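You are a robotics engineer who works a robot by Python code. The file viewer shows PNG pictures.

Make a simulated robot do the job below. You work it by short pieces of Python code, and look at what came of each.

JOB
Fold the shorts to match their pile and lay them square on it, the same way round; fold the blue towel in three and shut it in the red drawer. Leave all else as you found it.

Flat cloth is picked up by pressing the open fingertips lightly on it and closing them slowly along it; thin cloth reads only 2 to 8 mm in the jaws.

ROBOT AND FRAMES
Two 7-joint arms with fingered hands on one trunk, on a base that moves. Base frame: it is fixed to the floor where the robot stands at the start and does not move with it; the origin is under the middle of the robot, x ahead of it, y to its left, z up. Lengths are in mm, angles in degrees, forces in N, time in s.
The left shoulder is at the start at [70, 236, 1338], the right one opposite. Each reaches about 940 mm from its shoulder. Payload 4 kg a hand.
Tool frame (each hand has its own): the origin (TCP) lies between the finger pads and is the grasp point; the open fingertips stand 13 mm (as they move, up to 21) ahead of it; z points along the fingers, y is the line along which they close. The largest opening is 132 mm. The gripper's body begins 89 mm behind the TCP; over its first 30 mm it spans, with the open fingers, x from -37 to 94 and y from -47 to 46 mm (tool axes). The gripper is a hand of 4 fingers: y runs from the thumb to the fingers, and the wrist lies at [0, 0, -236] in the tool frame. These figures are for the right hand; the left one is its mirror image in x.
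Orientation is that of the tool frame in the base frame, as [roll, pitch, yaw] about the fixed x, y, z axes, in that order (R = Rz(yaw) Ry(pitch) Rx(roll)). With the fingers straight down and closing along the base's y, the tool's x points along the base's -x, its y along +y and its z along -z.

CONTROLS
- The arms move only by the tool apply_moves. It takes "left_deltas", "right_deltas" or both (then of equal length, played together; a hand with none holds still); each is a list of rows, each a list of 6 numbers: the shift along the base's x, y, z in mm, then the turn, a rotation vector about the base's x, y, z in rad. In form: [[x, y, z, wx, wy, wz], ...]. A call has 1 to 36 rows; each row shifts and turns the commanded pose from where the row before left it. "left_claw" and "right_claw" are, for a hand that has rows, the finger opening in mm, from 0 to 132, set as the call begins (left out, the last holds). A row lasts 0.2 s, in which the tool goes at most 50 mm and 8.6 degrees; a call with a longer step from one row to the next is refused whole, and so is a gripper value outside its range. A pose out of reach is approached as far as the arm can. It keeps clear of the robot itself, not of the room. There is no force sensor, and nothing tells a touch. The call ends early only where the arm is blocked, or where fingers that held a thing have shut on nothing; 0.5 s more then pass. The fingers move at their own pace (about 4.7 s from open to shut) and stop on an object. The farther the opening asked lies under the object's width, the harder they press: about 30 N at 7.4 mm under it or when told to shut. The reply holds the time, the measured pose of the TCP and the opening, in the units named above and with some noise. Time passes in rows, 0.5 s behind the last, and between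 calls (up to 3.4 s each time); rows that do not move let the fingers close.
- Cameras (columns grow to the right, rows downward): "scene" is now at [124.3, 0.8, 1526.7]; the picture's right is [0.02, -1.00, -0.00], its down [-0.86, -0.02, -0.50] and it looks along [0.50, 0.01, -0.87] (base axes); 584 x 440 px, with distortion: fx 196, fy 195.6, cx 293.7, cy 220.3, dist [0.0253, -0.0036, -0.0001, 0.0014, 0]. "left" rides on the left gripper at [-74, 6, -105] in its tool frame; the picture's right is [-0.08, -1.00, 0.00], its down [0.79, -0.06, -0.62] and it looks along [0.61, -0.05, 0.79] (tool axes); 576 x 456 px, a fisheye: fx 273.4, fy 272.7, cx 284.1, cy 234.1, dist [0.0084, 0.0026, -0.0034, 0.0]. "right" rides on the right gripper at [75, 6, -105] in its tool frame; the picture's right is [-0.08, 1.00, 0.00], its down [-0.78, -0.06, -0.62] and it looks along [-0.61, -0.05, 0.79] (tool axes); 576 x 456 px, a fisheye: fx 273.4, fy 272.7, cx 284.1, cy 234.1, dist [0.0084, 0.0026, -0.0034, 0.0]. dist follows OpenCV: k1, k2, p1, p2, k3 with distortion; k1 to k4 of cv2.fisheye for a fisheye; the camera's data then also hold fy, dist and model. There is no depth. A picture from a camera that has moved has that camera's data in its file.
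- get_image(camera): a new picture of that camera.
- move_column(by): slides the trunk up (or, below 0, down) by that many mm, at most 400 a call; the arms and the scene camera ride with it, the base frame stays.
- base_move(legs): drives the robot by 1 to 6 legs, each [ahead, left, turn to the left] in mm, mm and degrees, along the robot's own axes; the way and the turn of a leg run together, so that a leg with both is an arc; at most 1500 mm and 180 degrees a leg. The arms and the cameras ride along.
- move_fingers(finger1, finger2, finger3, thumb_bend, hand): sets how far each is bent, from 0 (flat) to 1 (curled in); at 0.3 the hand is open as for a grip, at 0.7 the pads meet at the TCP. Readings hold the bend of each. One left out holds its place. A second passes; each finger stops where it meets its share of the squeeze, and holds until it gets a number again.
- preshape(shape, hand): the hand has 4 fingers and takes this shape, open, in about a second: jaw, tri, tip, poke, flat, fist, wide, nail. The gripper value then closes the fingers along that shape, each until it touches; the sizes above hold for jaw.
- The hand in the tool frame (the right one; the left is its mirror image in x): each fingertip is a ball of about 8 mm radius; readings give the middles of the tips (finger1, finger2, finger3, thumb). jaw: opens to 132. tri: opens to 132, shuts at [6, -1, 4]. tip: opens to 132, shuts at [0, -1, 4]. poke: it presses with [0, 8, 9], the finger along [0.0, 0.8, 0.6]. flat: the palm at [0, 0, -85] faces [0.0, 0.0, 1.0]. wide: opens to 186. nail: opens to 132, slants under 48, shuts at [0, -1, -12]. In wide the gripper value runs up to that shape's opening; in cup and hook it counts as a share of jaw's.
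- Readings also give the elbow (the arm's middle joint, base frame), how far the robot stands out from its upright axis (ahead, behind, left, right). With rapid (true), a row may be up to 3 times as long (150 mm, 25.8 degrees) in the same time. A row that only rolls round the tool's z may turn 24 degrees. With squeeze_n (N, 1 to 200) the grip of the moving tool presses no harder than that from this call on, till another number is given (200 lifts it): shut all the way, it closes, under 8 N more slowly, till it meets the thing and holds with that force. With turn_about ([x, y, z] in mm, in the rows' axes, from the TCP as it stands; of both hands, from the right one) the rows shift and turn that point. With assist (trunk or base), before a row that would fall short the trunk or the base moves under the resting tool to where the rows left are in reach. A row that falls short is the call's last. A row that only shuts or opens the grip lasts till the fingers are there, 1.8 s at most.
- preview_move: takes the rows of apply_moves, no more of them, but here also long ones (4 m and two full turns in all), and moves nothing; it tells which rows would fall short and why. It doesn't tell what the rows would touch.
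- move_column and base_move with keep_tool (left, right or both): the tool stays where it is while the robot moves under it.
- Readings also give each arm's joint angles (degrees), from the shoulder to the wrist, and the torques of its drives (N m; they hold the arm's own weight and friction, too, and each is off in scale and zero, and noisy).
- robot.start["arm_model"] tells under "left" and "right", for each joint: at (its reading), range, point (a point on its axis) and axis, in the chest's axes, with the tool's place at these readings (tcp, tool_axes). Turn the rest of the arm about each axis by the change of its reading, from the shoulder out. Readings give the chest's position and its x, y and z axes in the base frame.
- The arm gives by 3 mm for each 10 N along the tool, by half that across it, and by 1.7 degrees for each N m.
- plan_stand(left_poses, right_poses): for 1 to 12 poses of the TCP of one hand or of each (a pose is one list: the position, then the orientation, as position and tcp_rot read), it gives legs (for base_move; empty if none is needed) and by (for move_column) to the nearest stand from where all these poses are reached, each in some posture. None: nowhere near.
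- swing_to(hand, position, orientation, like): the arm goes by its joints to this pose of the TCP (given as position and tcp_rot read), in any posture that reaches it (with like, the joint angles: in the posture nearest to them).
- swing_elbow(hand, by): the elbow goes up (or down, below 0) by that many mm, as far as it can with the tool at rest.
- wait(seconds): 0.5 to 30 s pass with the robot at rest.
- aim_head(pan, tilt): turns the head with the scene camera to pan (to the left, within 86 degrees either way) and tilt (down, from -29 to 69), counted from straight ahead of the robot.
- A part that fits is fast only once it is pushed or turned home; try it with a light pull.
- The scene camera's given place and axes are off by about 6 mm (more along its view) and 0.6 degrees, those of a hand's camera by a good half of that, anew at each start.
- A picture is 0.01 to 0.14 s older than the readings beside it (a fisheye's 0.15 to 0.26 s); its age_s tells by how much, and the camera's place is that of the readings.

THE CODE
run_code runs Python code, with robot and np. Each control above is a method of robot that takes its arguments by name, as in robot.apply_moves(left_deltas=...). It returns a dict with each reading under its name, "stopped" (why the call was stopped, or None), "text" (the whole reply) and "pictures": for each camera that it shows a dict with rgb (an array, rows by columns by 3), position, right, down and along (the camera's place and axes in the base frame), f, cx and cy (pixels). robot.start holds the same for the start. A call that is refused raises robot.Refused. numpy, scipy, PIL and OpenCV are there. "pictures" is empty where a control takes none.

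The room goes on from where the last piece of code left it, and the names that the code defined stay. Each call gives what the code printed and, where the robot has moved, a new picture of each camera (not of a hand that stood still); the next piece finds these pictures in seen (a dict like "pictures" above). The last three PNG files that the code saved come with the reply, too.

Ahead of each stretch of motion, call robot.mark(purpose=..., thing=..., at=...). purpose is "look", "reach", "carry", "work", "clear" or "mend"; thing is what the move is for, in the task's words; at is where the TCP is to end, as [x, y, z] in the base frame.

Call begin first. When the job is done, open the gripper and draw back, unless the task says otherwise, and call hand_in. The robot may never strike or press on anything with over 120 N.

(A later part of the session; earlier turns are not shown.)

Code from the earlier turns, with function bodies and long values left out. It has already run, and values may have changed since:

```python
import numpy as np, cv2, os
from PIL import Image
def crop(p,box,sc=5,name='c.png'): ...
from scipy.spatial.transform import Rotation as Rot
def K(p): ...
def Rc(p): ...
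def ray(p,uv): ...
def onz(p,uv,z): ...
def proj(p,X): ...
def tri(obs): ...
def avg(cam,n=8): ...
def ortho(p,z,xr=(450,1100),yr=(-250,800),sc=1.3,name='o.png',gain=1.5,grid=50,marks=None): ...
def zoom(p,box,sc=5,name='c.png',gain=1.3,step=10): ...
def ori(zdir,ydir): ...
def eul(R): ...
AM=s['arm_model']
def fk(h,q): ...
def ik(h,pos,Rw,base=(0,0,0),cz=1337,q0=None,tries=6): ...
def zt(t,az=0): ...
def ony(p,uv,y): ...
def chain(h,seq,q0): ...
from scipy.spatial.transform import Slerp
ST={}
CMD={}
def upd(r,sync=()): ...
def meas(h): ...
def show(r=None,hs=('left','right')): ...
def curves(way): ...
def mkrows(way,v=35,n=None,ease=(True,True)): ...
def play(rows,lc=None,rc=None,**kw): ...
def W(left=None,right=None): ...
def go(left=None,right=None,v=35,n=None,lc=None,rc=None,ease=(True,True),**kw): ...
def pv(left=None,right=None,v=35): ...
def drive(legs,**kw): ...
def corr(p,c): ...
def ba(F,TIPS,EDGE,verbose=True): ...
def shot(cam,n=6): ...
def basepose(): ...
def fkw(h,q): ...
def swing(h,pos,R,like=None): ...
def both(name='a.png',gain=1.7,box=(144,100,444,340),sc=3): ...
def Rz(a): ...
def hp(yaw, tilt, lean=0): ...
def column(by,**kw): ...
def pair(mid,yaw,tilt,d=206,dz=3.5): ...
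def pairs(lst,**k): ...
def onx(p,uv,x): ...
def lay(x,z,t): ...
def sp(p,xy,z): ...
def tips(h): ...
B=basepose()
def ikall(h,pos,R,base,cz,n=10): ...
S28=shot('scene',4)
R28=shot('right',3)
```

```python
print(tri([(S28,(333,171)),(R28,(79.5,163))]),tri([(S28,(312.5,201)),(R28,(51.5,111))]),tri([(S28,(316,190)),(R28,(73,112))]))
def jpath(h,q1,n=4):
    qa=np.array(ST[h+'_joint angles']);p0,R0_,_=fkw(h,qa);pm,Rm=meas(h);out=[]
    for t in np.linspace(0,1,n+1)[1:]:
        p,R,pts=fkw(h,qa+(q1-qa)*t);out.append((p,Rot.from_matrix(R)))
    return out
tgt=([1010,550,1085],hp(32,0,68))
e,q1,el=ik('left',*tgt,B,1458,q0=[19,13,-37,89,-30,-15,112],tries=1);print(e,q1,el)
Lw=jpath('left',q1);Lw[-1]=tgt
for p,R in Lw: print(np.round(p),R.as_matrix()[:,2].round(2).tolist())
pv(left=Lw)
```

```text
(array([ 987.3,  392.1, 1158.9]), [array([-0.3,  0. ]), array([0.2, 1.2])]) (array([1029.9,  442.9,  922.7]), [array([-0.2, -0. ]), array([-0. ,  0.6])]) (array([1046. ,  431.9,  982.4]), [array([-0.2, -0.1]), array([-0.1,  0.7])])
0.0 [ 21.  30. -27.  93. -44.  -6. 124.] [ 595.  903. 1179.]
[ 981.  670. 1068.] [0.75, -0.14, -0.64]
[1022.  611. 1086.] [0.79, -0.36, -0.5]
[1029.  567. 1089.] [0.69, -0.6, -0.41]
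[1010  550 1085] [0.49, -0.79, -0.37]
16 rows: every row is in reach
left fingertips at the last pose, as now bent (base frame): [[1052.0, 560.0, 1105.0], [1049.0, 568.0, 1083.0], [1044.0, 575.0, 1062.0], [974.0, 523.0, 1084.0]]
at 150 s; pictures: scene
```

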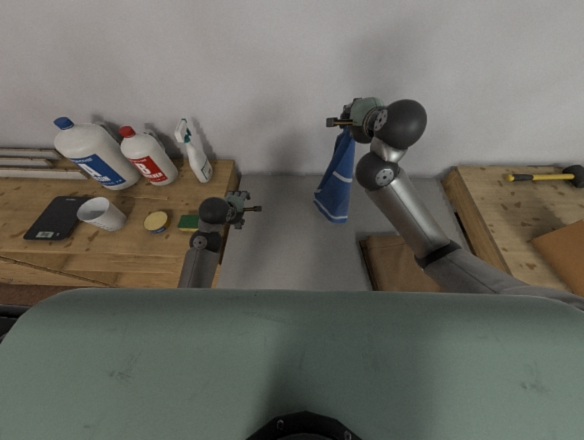

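```python
robot.mark(purpose='reach',thing='blue towel',at=[1035,540,1100])
Lw=[([975,675,1068],Lw[0][1]),([1015,615,1088],Lw[1][1]),([1030,570,1097],Lw[2][1]),([1035,540,1100],hp(30,0,68))]
r=go(left=Lw,v=40,lc=70);show()
L29=shot('left',5);zoom(L29,(130,60,430,400),3,'a.png',1.8,20)
```

```text
t 154.4 stopped None base [390.2, 505.9, 0.3] chest 1458.0
left [1035.3  538.9 1099.9] cmd [1035.  540. 1100.] z [0.47, -0.8, -0.38] y [0.86, 0.5, 0.0] open 69.0 q [21.0, 10.0, -2.0, 85.0, -67.0, -20.0, 109.0] tips [[-23.0, 42.0, 5.0], [0.0, 44.0, 5.0], [24.0, 43.0, 5.0], [-0.0, -44.0, 4.0]]
right [1016.1  369.9 1322.1] cmd [1016.   371.1 1322. ] z [0.86, 0.12, -0.5] y [0.49, 0.07, 0.87] open 0.0 q [34.0, 20.0, -38.0, 128.0, 58.0, -93.0, -19.0] tips [[23.0, -14.0, -2.0], [0.0, 16.0, 10.0], [-24.0, -14.0, -1.0], [1.0, 4.0, 0.0]]
at 155 s; pictures: scene, left, a.png
```

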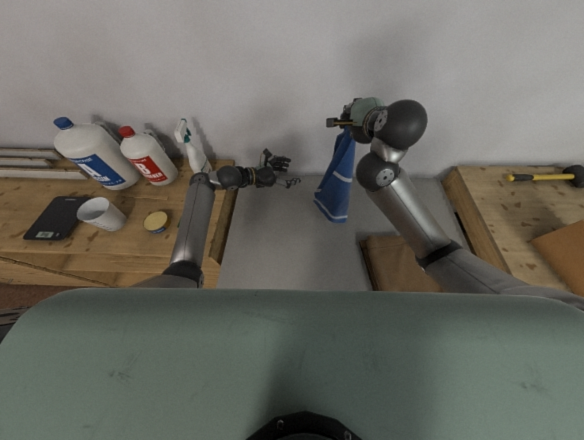

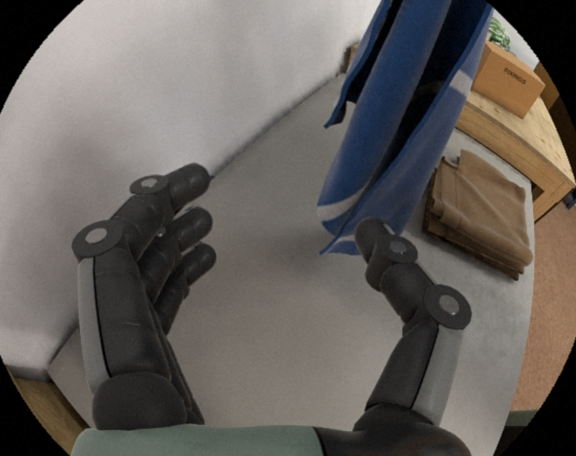

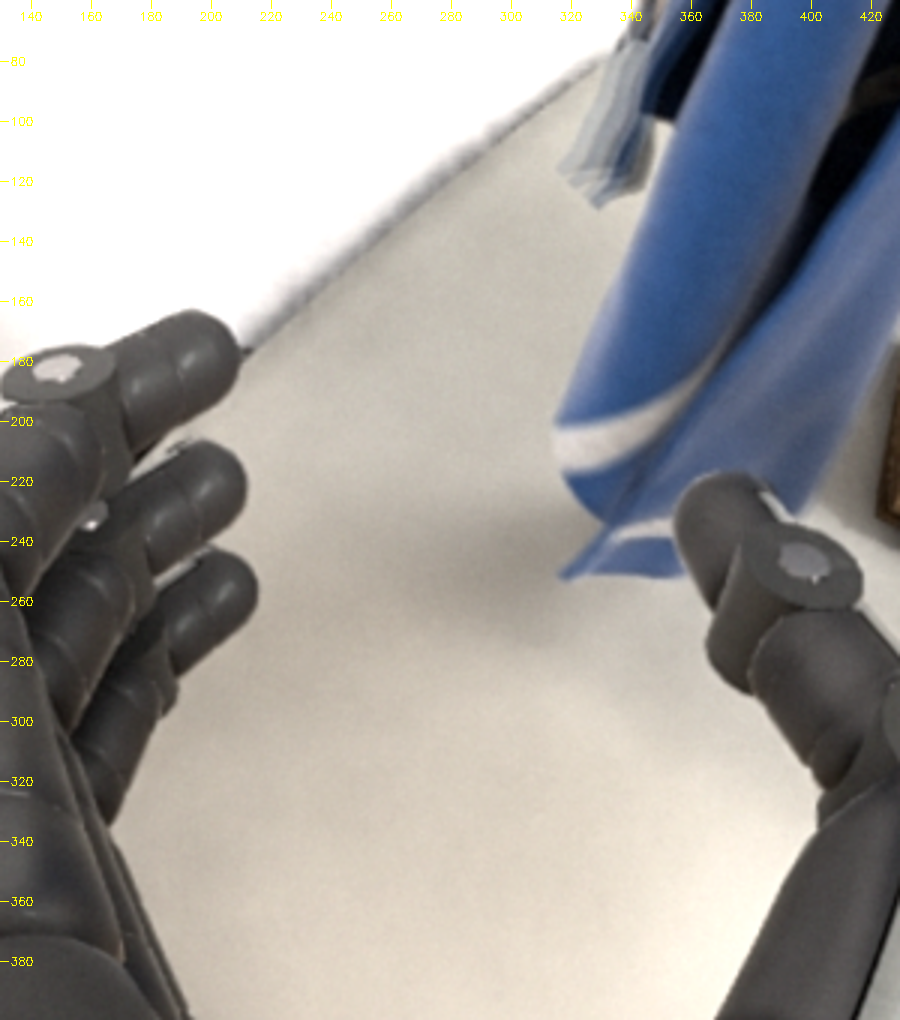

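```python
ims=[];LL=[];RR=[]
for i in range(4):
    a=shot('left',1);b=shot('right',1);LL.append(a);RR.append(b)
    ia=np.array(Image.fromarray(np.clip(a['rgb']*2.2,0,255).astype(np.uint8)).crop((305,0,415,140)).resize((440,560),Image.BICUBIC))
    ib=np.array(Image.fromarray(np.clip(b['rgb']*2.2,0,255).astype(np.uint8)).crop((100,115,210,185)).resize((440,280),Image.BICUBIC))
    ims.append(np.vstack([ia,ib]))
Image.fromarray(np.hstack(ims)).save('a.png')
d=ray(LL[0],[(323,124)])[0]
for t in range(180,330,20):
    P=LL[0]['position']+d*t;print(t,P,proj(RR[0],P),np.linalg.norm(P-meas('right')[0]).round())
```

```text
180 [1055.5  460.4 1107.7] [[115.4  74.5]] 236.0
200 [1060.8  444.9 1096.2] [[116.3  89.9]] 242.0
220 [1066.2  429.4 1084.7] [[117.5 104.2]] 250.0
240 [1071.5  414.  1073.2] [[118.8 117.3]] 259.0
260 [1076.9  398.5 1061.7] [[120.2 129.4]] 269.0
280 [1082.2  383.  1050.2] [[121.6 140.5]] 280.0
300 [1087.5  367.6 1038.7] [[123.  150.7]] 292.0
320 [1092.9  352.1 1027.1] [[124.5 160.1]] 305.0
at 160 s; pictures: a.png
```

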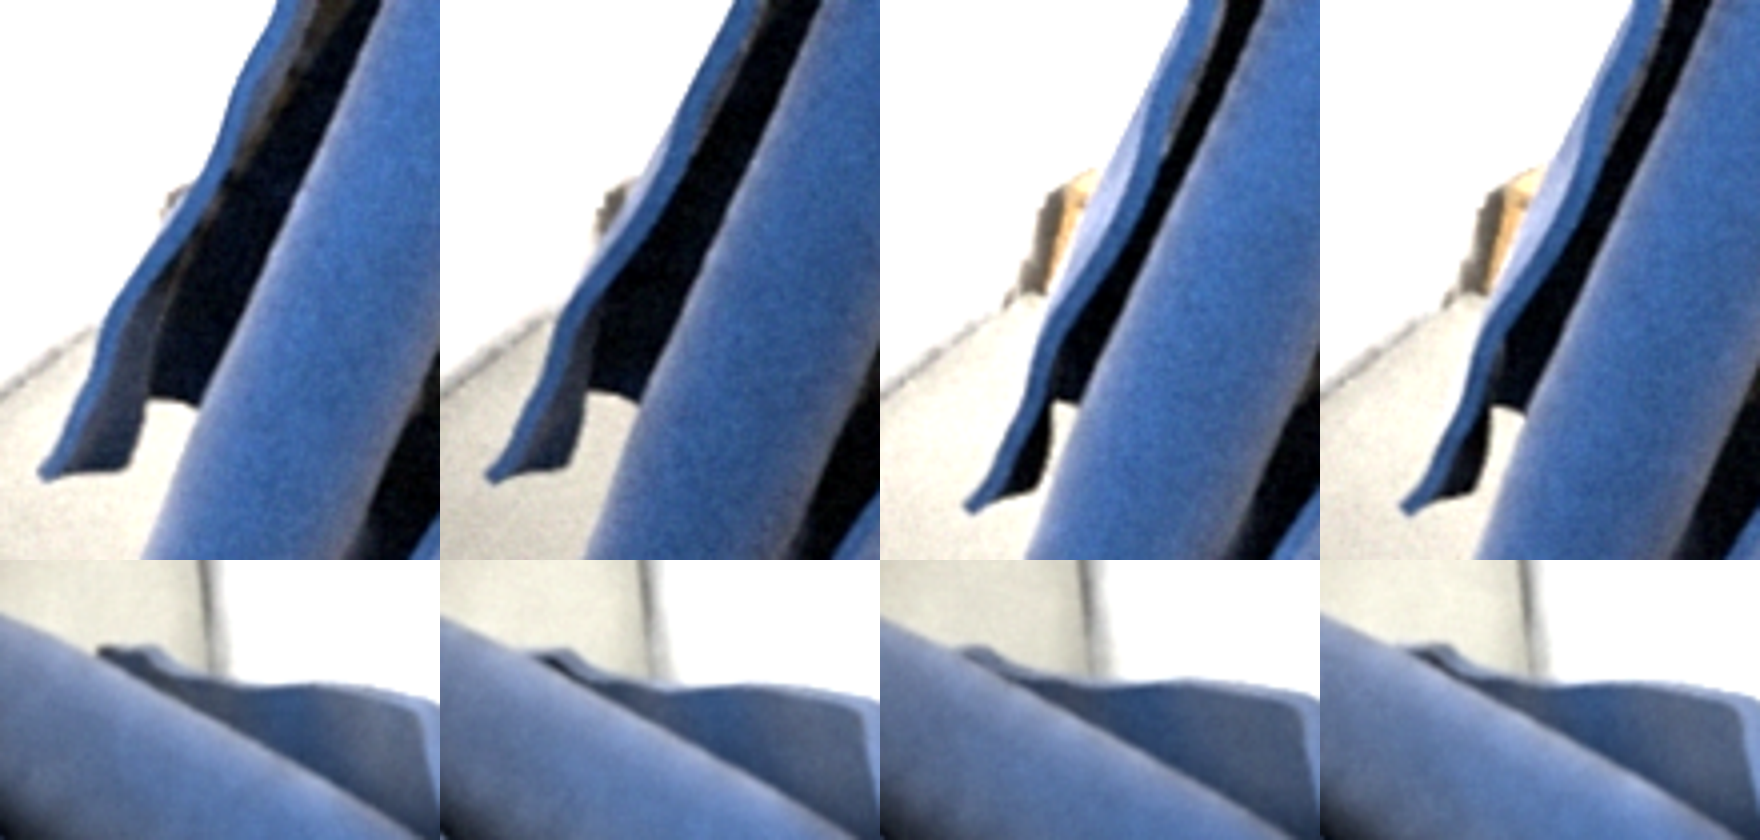

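```python
Rw=[([978,378,1322],hp(33,60,0))];Lw=[([1030,530,1112],hp(30,0,68))]
pv(Lw,Rw)
robot.mark(purpose='reach',thing='blue towel',at=[1030,530,1112])
r=go(Lw,Rw,n=12,lc=120);r=upd(robot.wait(seconds=2));show()
def duo(box1,box2,n=3,sc=4,gain=2.2):
    ims=[];LL=[];RR=[]
    for i in range(n):
        a=shot('left',1);b=shot('right',1);LL.append(a);RR.append(b)
    return LL,RR
LL,RR=duo(0,0,1)
zoom(LL[0],(240,0,480,280),4,'a.png',2.2,20);zoom(RR[0],(20,80,280,260),4,'b.png',2.2,20)
```

```text
6 rows: every row is in reach
left fingertips at the last pose, as now bent (base frame): [[1073.0, 539.0, 1132.0], [1069.0, 547.0, 1110.0], [1065.0, 554.0, 1089.0], [994.0, 504.0, 1111.0]]
right fingertips at the last pose, as now bent (base frame): [[957.0, 393.0, 1311.0], [991.0, 387.0, 1331.0], [982.0, 354.0, 1311.0], [979.0, 380.0, 1325.0]]
t 168.7 stopped None base [390.2, 505.9, 0.3] chest 1458.0
left [1030.   529.  1111.9] cmd [1030.  530. 1112.] z [0.47, -0.8, -0.38] y [0.86, 0.5, 0.0] open 121.7 q [21.0, 9.0, -3.0, 88.0, -67.0, -22.0, 112.0] tips [[-23.0, 68.0, 5.0], [-0.0, 68.0, 4.0], [24.0, 68.0, 5.0], [0.0, -70.0, 4.0]]
right [ 977.1  377.7 1321.9] cmd [ 978.  378. 1322.] z [0.72, 0.47, -0.5] y [0.42, 0.27, 0.87] open 0.0 q [26.0, -6.0, -8.0, 131.0, 62.0, -111.0, -74.0] tips [[23.0, -14.0, -2.0], [-0.0, 17.0, 10.0], [-24.0, -14.0, -1.0], [1.0, 4.0, 0.0]]
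at 169 s; pictures: scene, right, left, a.png, b.png
```

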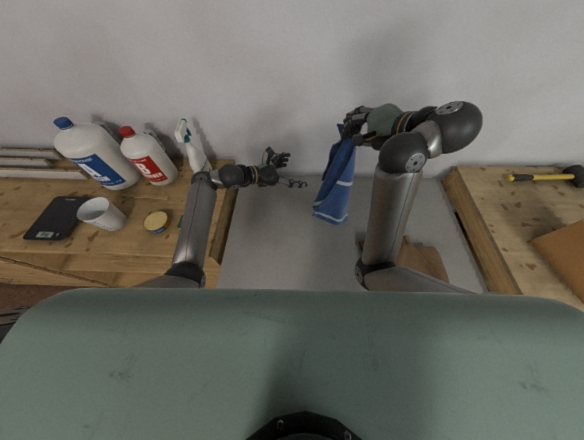

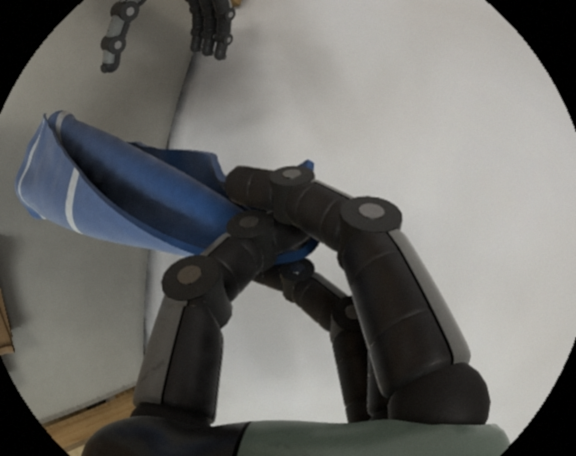

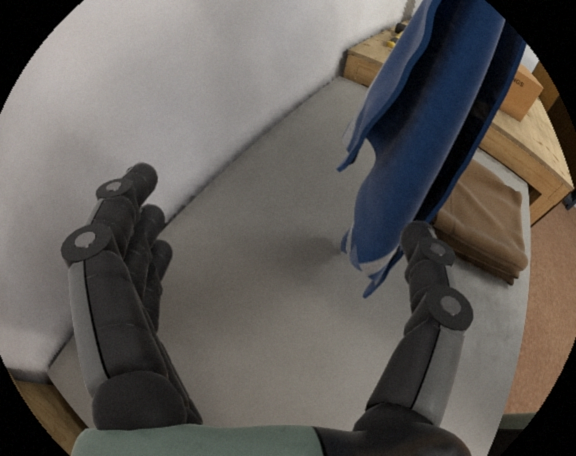

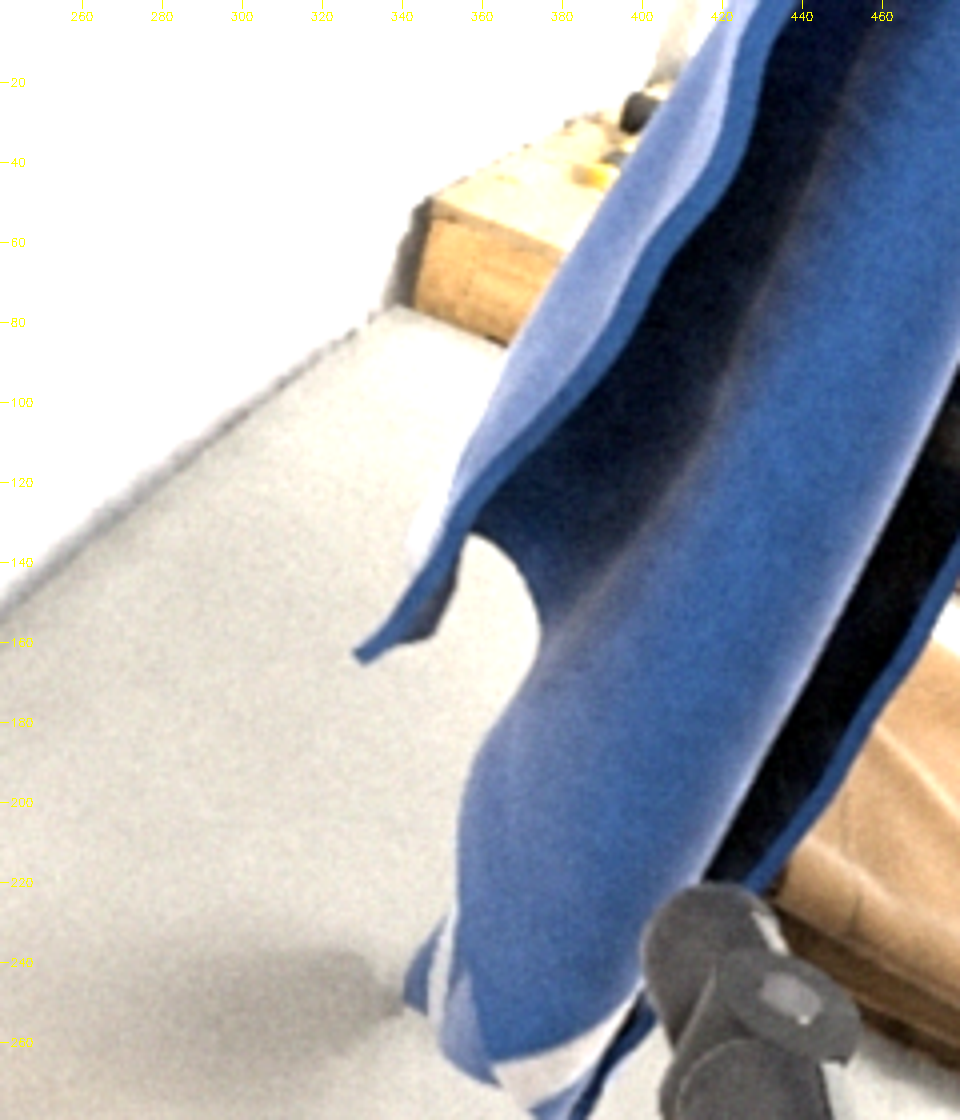

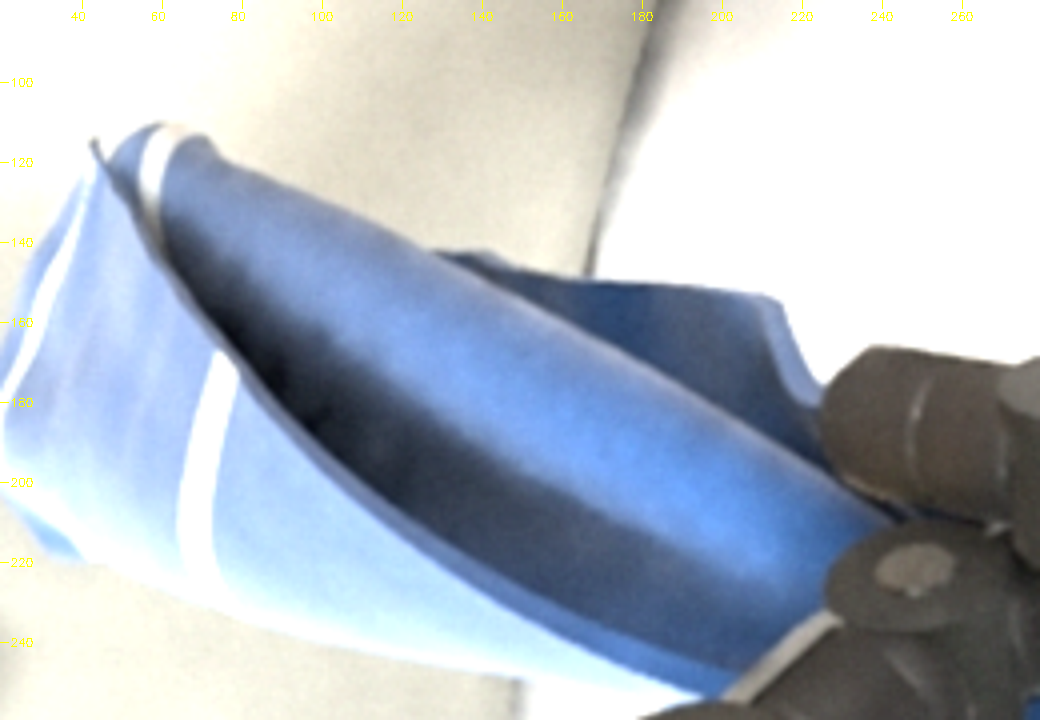

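```python
print('C4',tri([(LL[0],(329,163)),(RR[0],(127,142))]))
print('edge bump',tri([(LL[0],(352,130)),(RR[0],(141,143))]))
print('bulge',tri([(LL[0],(380,262)),(RR[0],(64,112))]))
print('thumb check',tri([(LL[0],(418,237)),(RR[0],(108,66))]),tips('left')[3])
ims=[]
for i in range(5):
    a=shot('left',1);ims.append(np.array(Image.fromarray(np.clip(a['rgb']*2.2,0,255).astype(np.uint8)).crop((310,80,400,200)).resize((360,480),Image.BICUBIC)))
Image.fromarray(np.hstack(ims)).save('a.png')
print(LL[0]['position'],ray(LL[0],[(348,157),(356,132),(374,160)]).round(3).tolist())
```

```text
C4 (array([1043.4,  417.8, 1054.7]), [array([4.1, 5.5]), array([4.2, 1.7])])
edge bump (array([1035.4,  416.9, 1098.5]), [array([2.5, 3.5]), array([2.6, 1. ])])
bulge (array([962.1, 443.9, 997.7]), [array([1.4, 2.3]), array([1.4, 1.2])])
thumb check (array([ 965.9,  484.4, 1103.2]), [array([1.4, 2.3]), array([1., 1.])]) [ 971.3  490.5 1109.7]
[1002.2  589.4 1222.4] [[0.14, -0.75, -0.646], [0.152, -0.807, -0.571], [0.052, -0.778, -0.627]]
at 173 s; pictures: a.png
```

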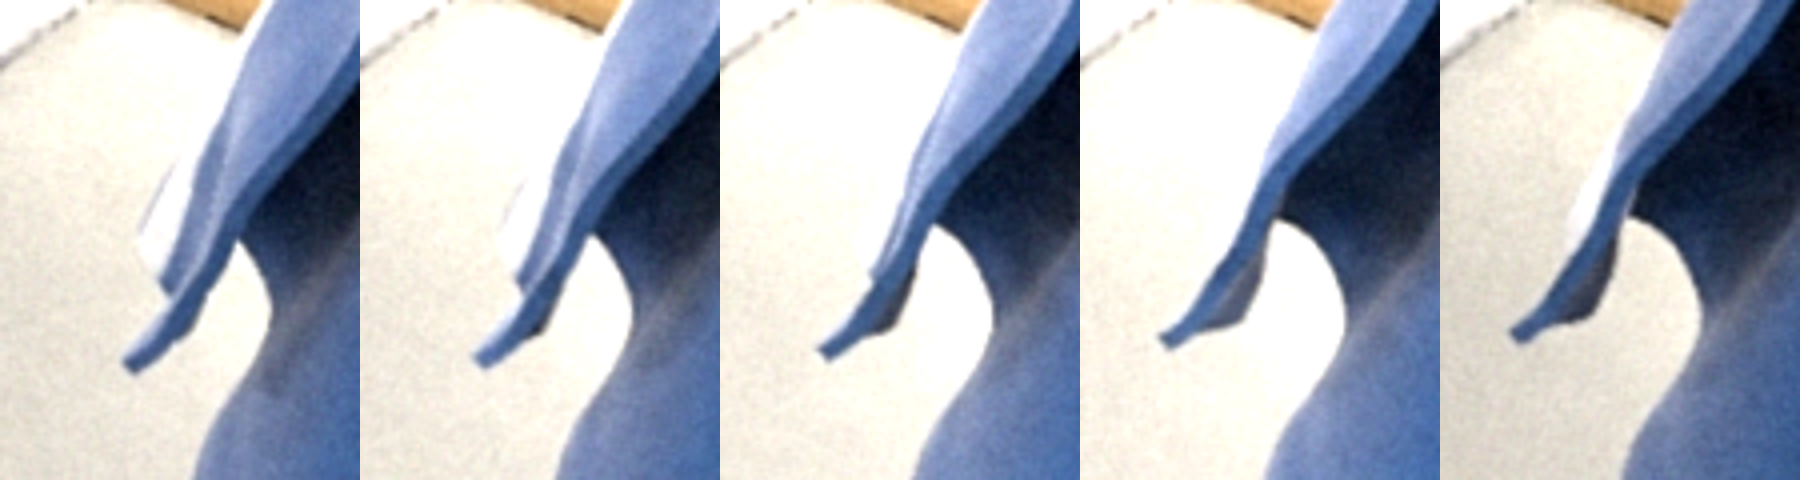

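```python
RG=hp(20,0,68);dv=RG.as_matrix()[:,2];yv=RG.as_matrix()[:,1]
G=np.array([1078,420,1087.])
Lw=[(G-dv*68,hp(22,0,68)),(G,RG)];pv(left=Lw)
robot.mark(purpose='reach',thing='blue towel',at=G.tolist())
r=go(left=Lw,v=16,lc=100);show(hs=['left']);print(tips('left'))
LL,RR=duo(0,0,1)
zoom(LL[0],(240,60,500,340),4,'a.png',2.2,20);zoom(RR[0],(20,40,280,220),4,'b.png',2.2,20)
```

```text
5 rows: every row is in reach
left fingertips at the last pose, as now bent (base frame): [[1146.0, 430.0, 1107.0], [1143.0, 438.0, 1085.0], [1140.0, 446.0, 1064.0], [1013.0, 392.0, 1086.0]]
t 179.1 stopped None base [390.2, 505.9, 0.3] chest 1458.0
left [1078.   419.5 1086.8] cmd [1078.  420. 1087.] z [0.32, -0.87, -0.38] y [0.94, 0.35, 0.0] open 99.7 q [38.0, 1.0, -13.0, 57.0, -62.0, -16.0, 97.0] tips [[-24.0, 58.0, 5.0], [-0.0, 58.0, 6.0], [23.0, 58.0, 5.0], [0.0, -60.0, 4.0]]
[[1136.6  427.1 1107. ]
 [1134.6  434.  1084.8]
 [1130.9  443.4 1063.3]
 [1022.8  394.9 1085. ]]
at 179 s; pictures: scene, left, a.png, b.png
```

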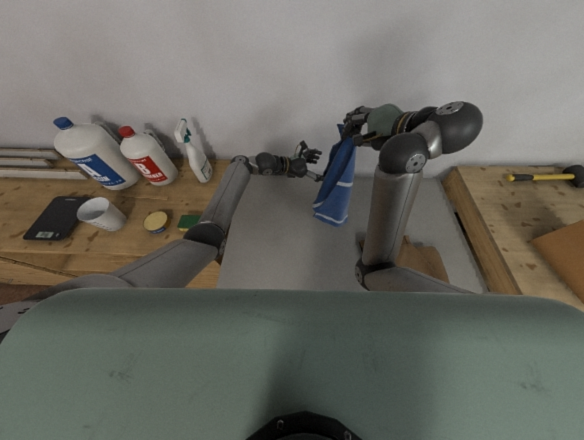

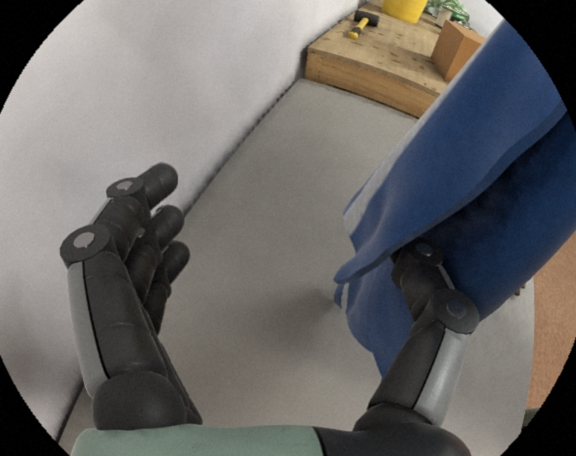

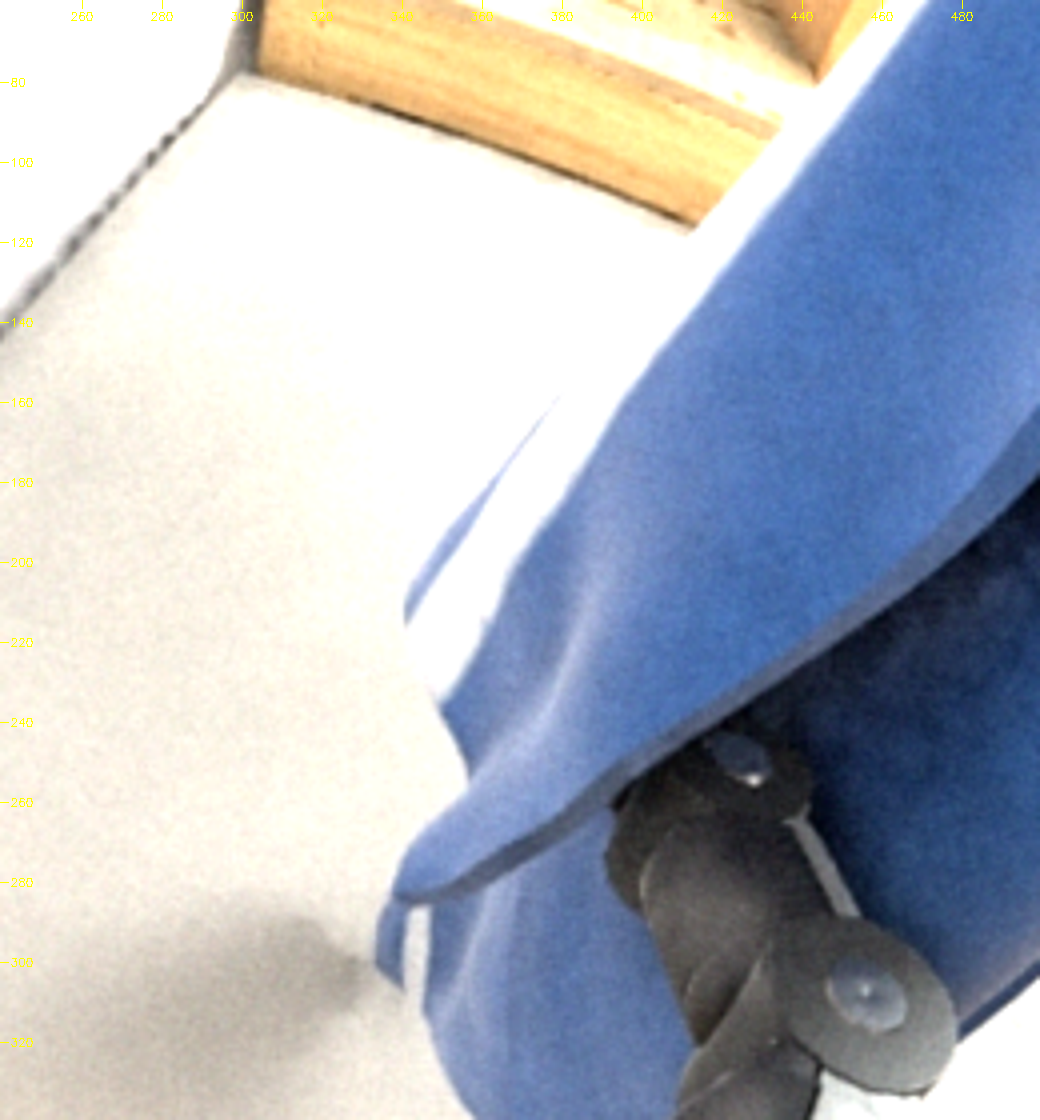

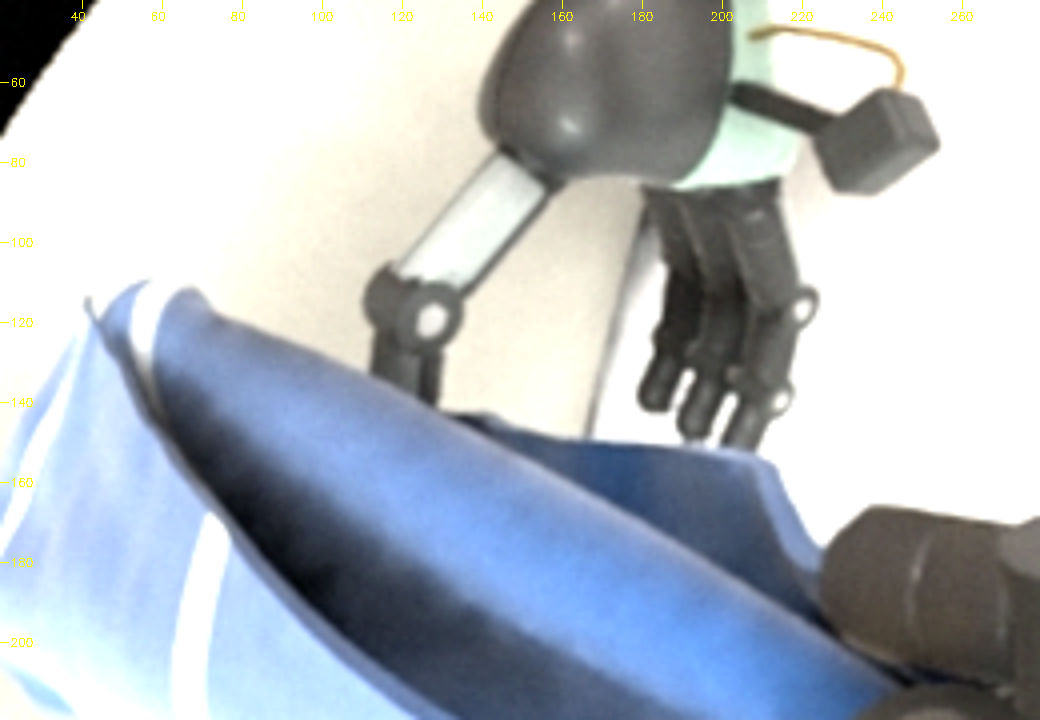

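```python
pl,Rl=meas('left')
d=ray(LL[0],[(339,283)])[0]
for t in (130,140,150,160,170):
    P=LL[0]['position']+d*t;print(t,P,'tool',Rl.inv().apply(P-pl))
```

```text
130 [1045.3  429.9 1080. ] tool [ 14.3 -27.1 -17. ]
140 [1044.   425.8 1071. ] tool [ 21.3 -29.7 -10.4]
150 [1042.8  421.7 1061.9] tool [ 28.4 -32.3  -3.9]
160 [1041.5  417.5 1052.9] tool [ 35.5 -34.9   2.7]
170 [1040.3  413.4 1043.9] tool [ 42.5 -37.5   9.3]
at 179 s; pictures: none, as the robot has not moved
```

```python
rows=mkrows(W(left=[(G-yv*32+dv*5,RG)]),n=17)
rows['left']=np.vstack([rows['left'],np.zeros((5,6))])
r=play(rows,lc=0,squeeze_n=30);show()
LL,RR=duo(0,0,1)
zoom(LL[0],(160,80,460,340),4,'a.png',2.2,20)
```

```text
t 187.8 stopped None base [390.2, 505.9, 0.3] chest 1458.0
left [1048.9  402.6 1085.7] cmd [1049.5  404.7 1085.1] z [0.32, -0.87, -0.38] y [0.94, 0.35, 0.0] open 0.0 q [32.0, 0.0, -14.0, 66.0, -62.0, -19.0, 100.0] tips [[-22.0, -9.0, 1.0], [1.0, 9.0, 8.0], [22.0, -14.0, -3.0], [0.0, -8.0, 2.0]]
right [ 976.8  377.  1321.4] cmd [ 978.  378. 1322.] z [0.72, 0.47, -0.5] y [0.42, 0.27, 0.87] open 0.0 q [26.0, -6.0, -8.0, 131.0, 62.0, -111.0, -73.0] tips [[23.0, -14.0, -2.0], [-0.0, 17.0, 10.0], [-24.0, -14.0, -1.0], [0.0, 5.0, 1.0]]
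at 188 s; pictures: scene, left, a.png
```

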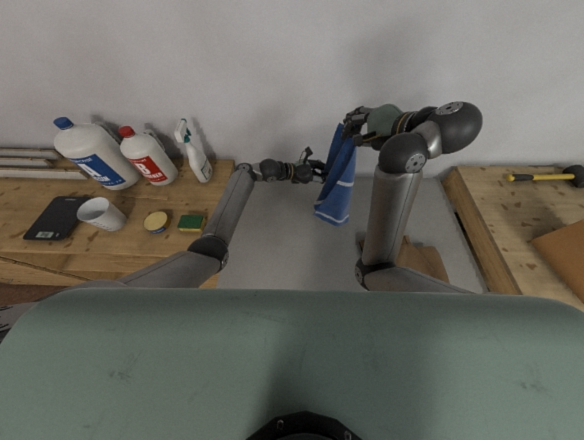

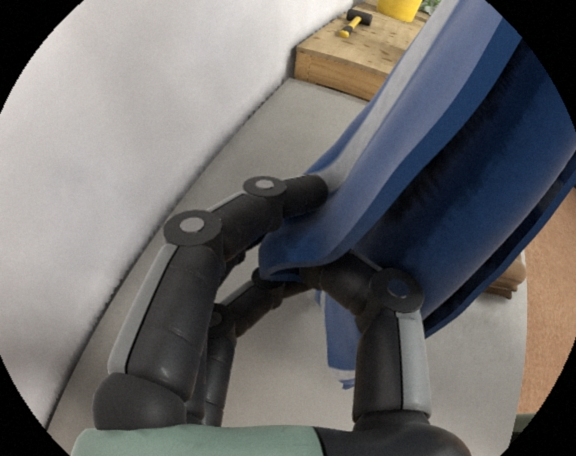

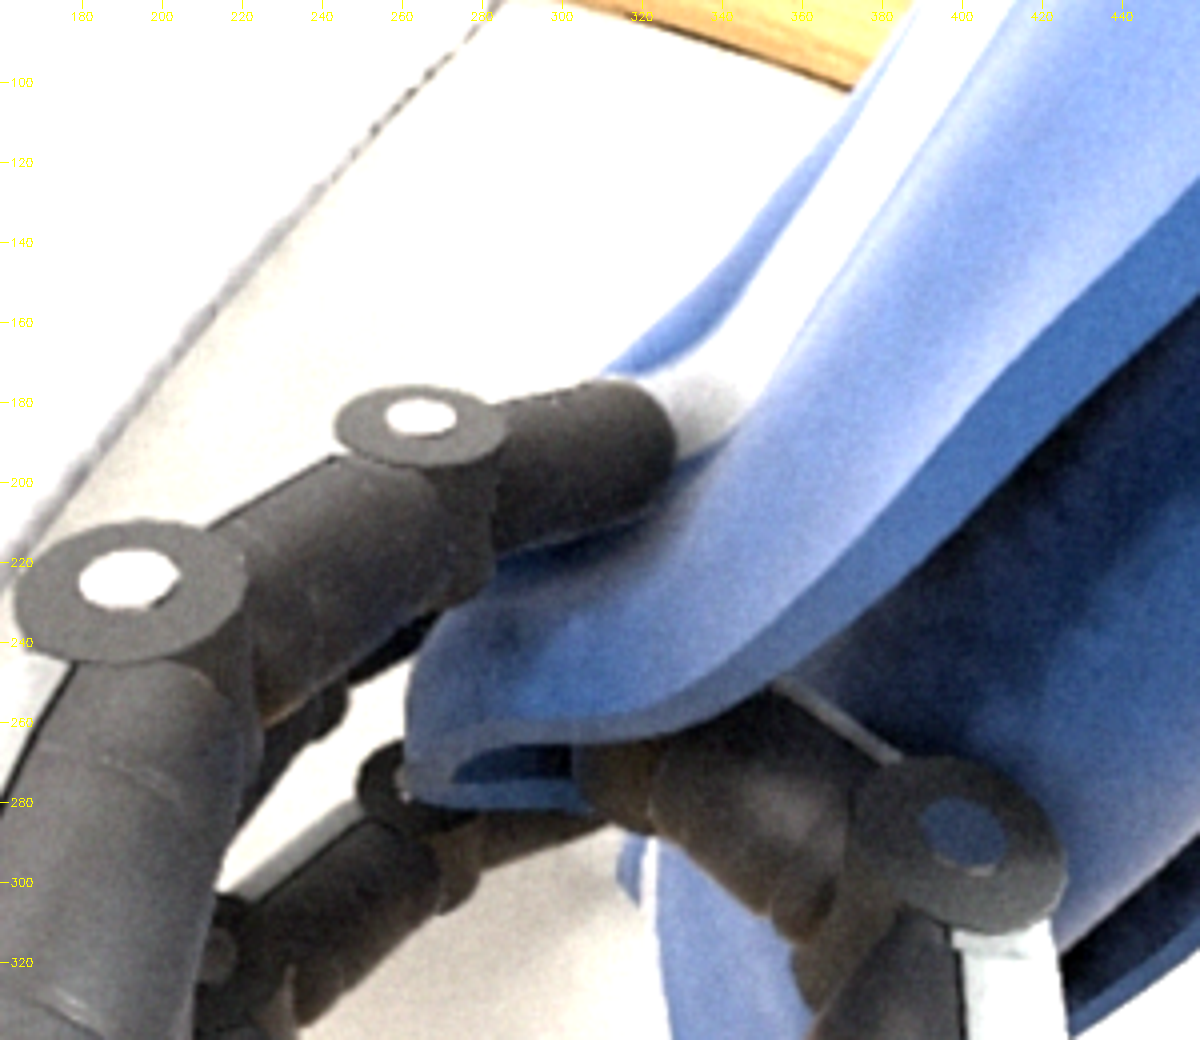

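```python
pl,Rl=CMD['left'];pr,Rr=CMD['right']
fl=hp(0,58);fr=hp(0,58)
u0=(pl-pr)/np.linalg.norm(pl-pr);u1=np.array([0,1,0.]);ang=np.arccos(u0@u1)
Lw=[];Rw=[]
for t in (.25,.5,.75,1):
    u=(np.sin((1-t)*ang)*u0+np.sin(t*ang)*u1)/np.sin(ang)
    p=pr+(np.array([1055,380,1262])-pr)*np.array([t,t,t*t])
    Rw.append((p,Slerp([0,1],Rot.concatenate([Rr,fr]))(t)))
    Lw.append((p+u*(240 if t<1 else 246),Slerp([0,1],Rot.concatenate([Rl,fl]))(t)))
chain('left',[(p.round(),R,B,1458) for p,R in Lw],ST['left_joint angles']);chain('right',[(p.round(),R,B,1458) for p,R in Rw],ST['right_joint angles'])
pv(Lw,Rw,v=26)
```

```text
left [1059.  488. 1114.] 0.0 [ 30.   9. -15.  83. -63. -33. 103.] [ 662.  787. 1177.]
left [1063.  558. 1153.] 0.0 [ 31.  15. -17.  97. -65. -48. 104.] [ 662.  827. 1186.]
left [1061.  604. 1206.] 0.0 [ 36.  19. -21. 107. -70. -64. 107.] [ 678.  847. 1206.]
left [1055.  626. 1262.] 0.0 [ 37.  13. -21. 113. -76. -85. 100.] [ 689.  814. 1204.]
right [ 997.  378. 1318.] 0.0 [  26.   -4.  -15.  129.   62. -101.  -63.] [ 641.  302. 1160.]
right [1016.  379. 1307.] 0.0 [ 26.   2. -23. 126.  63. -93. -51.] [ 645.  272. 1161.]
right [1036.  380. 1288.] 0.0 [ 30.  10. -34. 122.  67. -87. -37.] [ 660.  230. 1173.]
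right [1055.  380. 1262.] 0.0 [ 37.  17. -49. 115.  75. -85. -24.] [ 687.  193. 1203.]
20 rows: every row is in reach
left fingertips at the last pose, as now bent (base frame): [[1051.0, 602.0, 1254.0], [1068.0, 625.0, 1267.0], [1044.0, 648.0, 1252.0], [1053.0, 625.0, 1257.0]]
right fingertips at the last pose, as now bent (base frame): [[1045.0, 403.0, 1251.0], [1072.0, 380.0, 1271.0], [1045.0, 357.0, 1251.0], [1057.0, 380.0, 1265.0]]
at 192 s; pictures: scene
```

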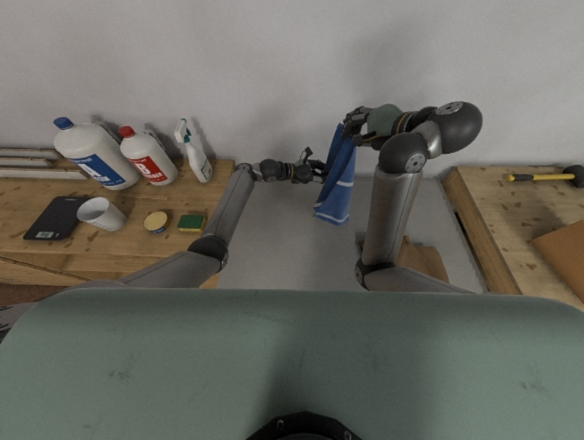

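```python
robot.mark(purpose='work',thing='blue towel',at=[1055,626,1262])
r=go(Lw,Rw,v=26);show()
S30=shot('scene',5);zoom(S30,(220,110,380,240),8,'a.png',1.8)
```

```text
t 196.6 stopped None base [390.2, 505.9, 0.3] chest 1458.3
left [1055.   622.6 1262.2] cmd [1055.  626. 1262.] z [0.85, -0.0, -0.53] y [0.53, 0.0, 0.85] open 0.0 q [37.0, 12.0, -20.0, 114.0, -79.0, -87.0, 102.0] tips [[-23.0, -9.0, 1.0], [0.0, 10.0, 9.0], [22.0, -14.0, -3.0], [0.0, -3.0, 1.0]]
right [1054.1  381.4 1261.9] cmd [1055.  380. 1262.] z [0.85, 0.0, -0.53] y [0.53, -0.0, 0.85] open 0.0 q [37.0, 19.0, -49.0, 116.0, 68.0, -85.0, -17.0] tips [[23.0, -14.0, -2.0], [0.0, 17.0, 11.0], [-24.0, -14.0, -1.0], [-1.0, 5.0, -0.0]]
at 197 s; pictures: scene, right, left, a.png
```

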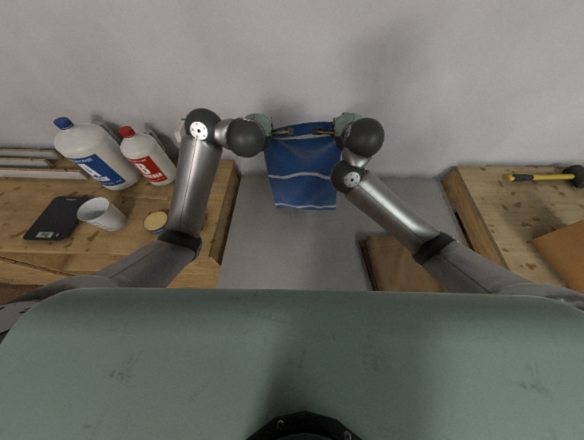

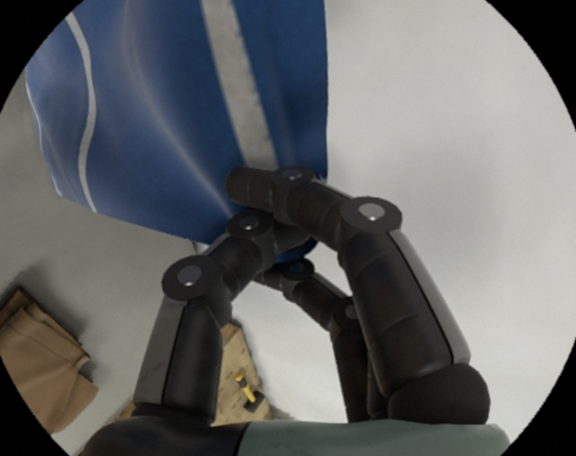

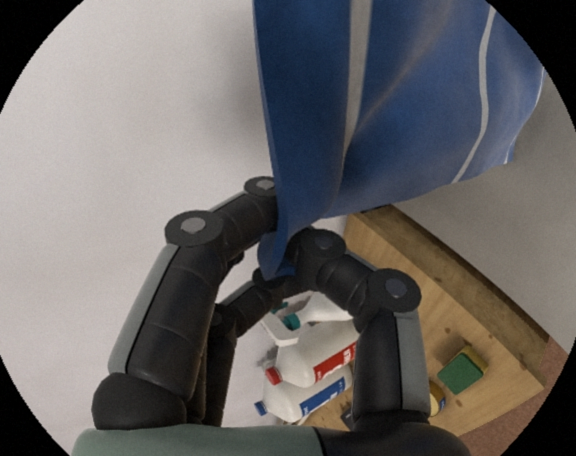

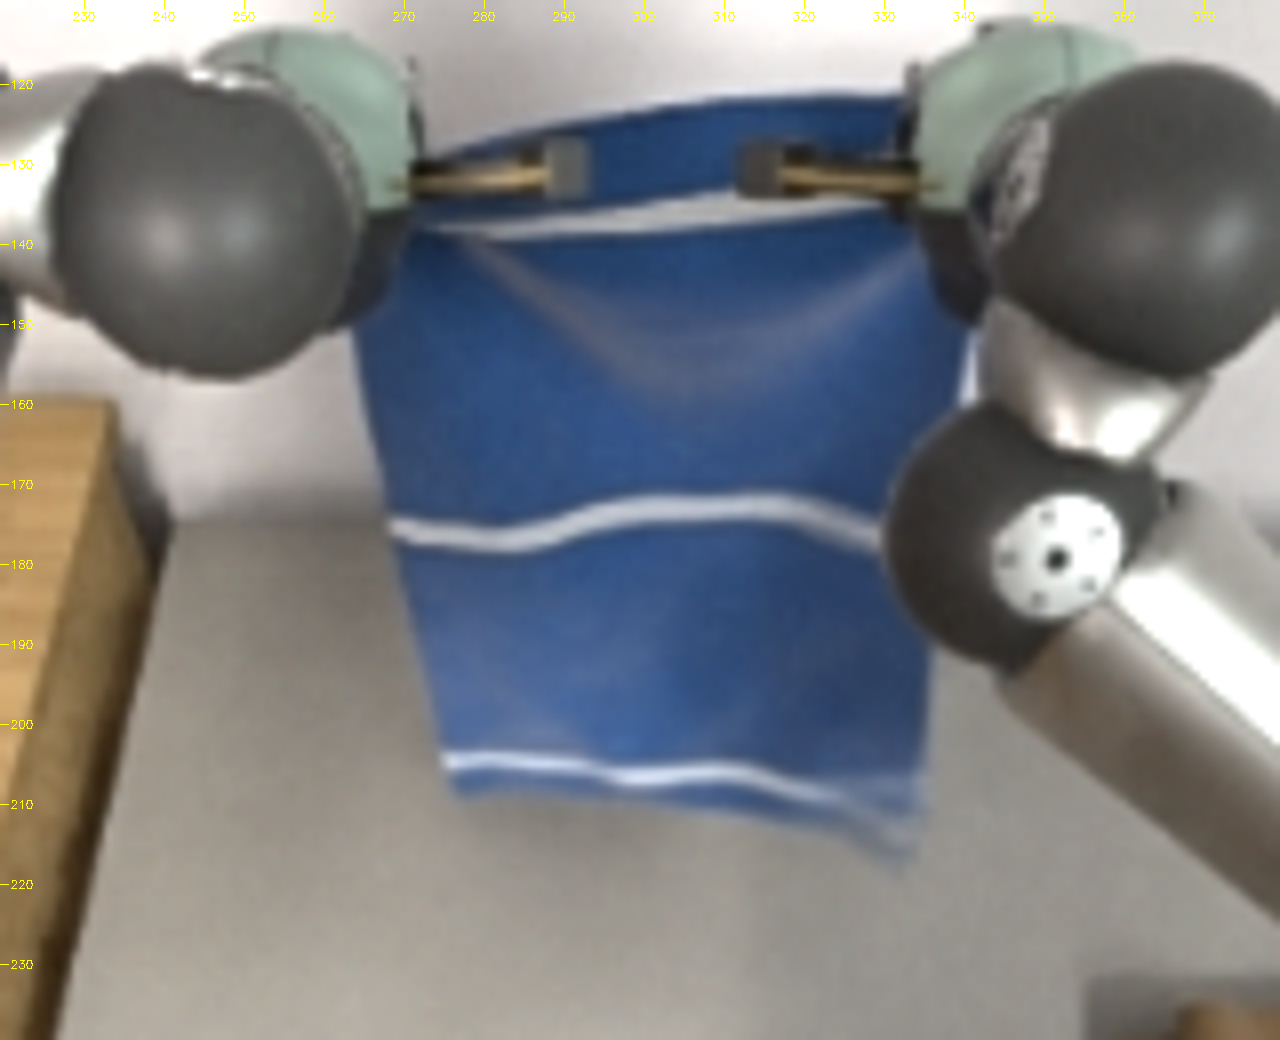

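```python
L30=shot('left',3);R30=shot('right',3);S30=shot('scene',3)
zoom(L30,(330,60,576,240),5,'a.png',2.0,10);zoom(R30,(10,90,256,270),5,'b.png',2.0,10);zoom(S30,(255,165,345,225),12,'c.png',1.8)
```

```text
at 202 s; pictures: a.png, b.png, c.png
```

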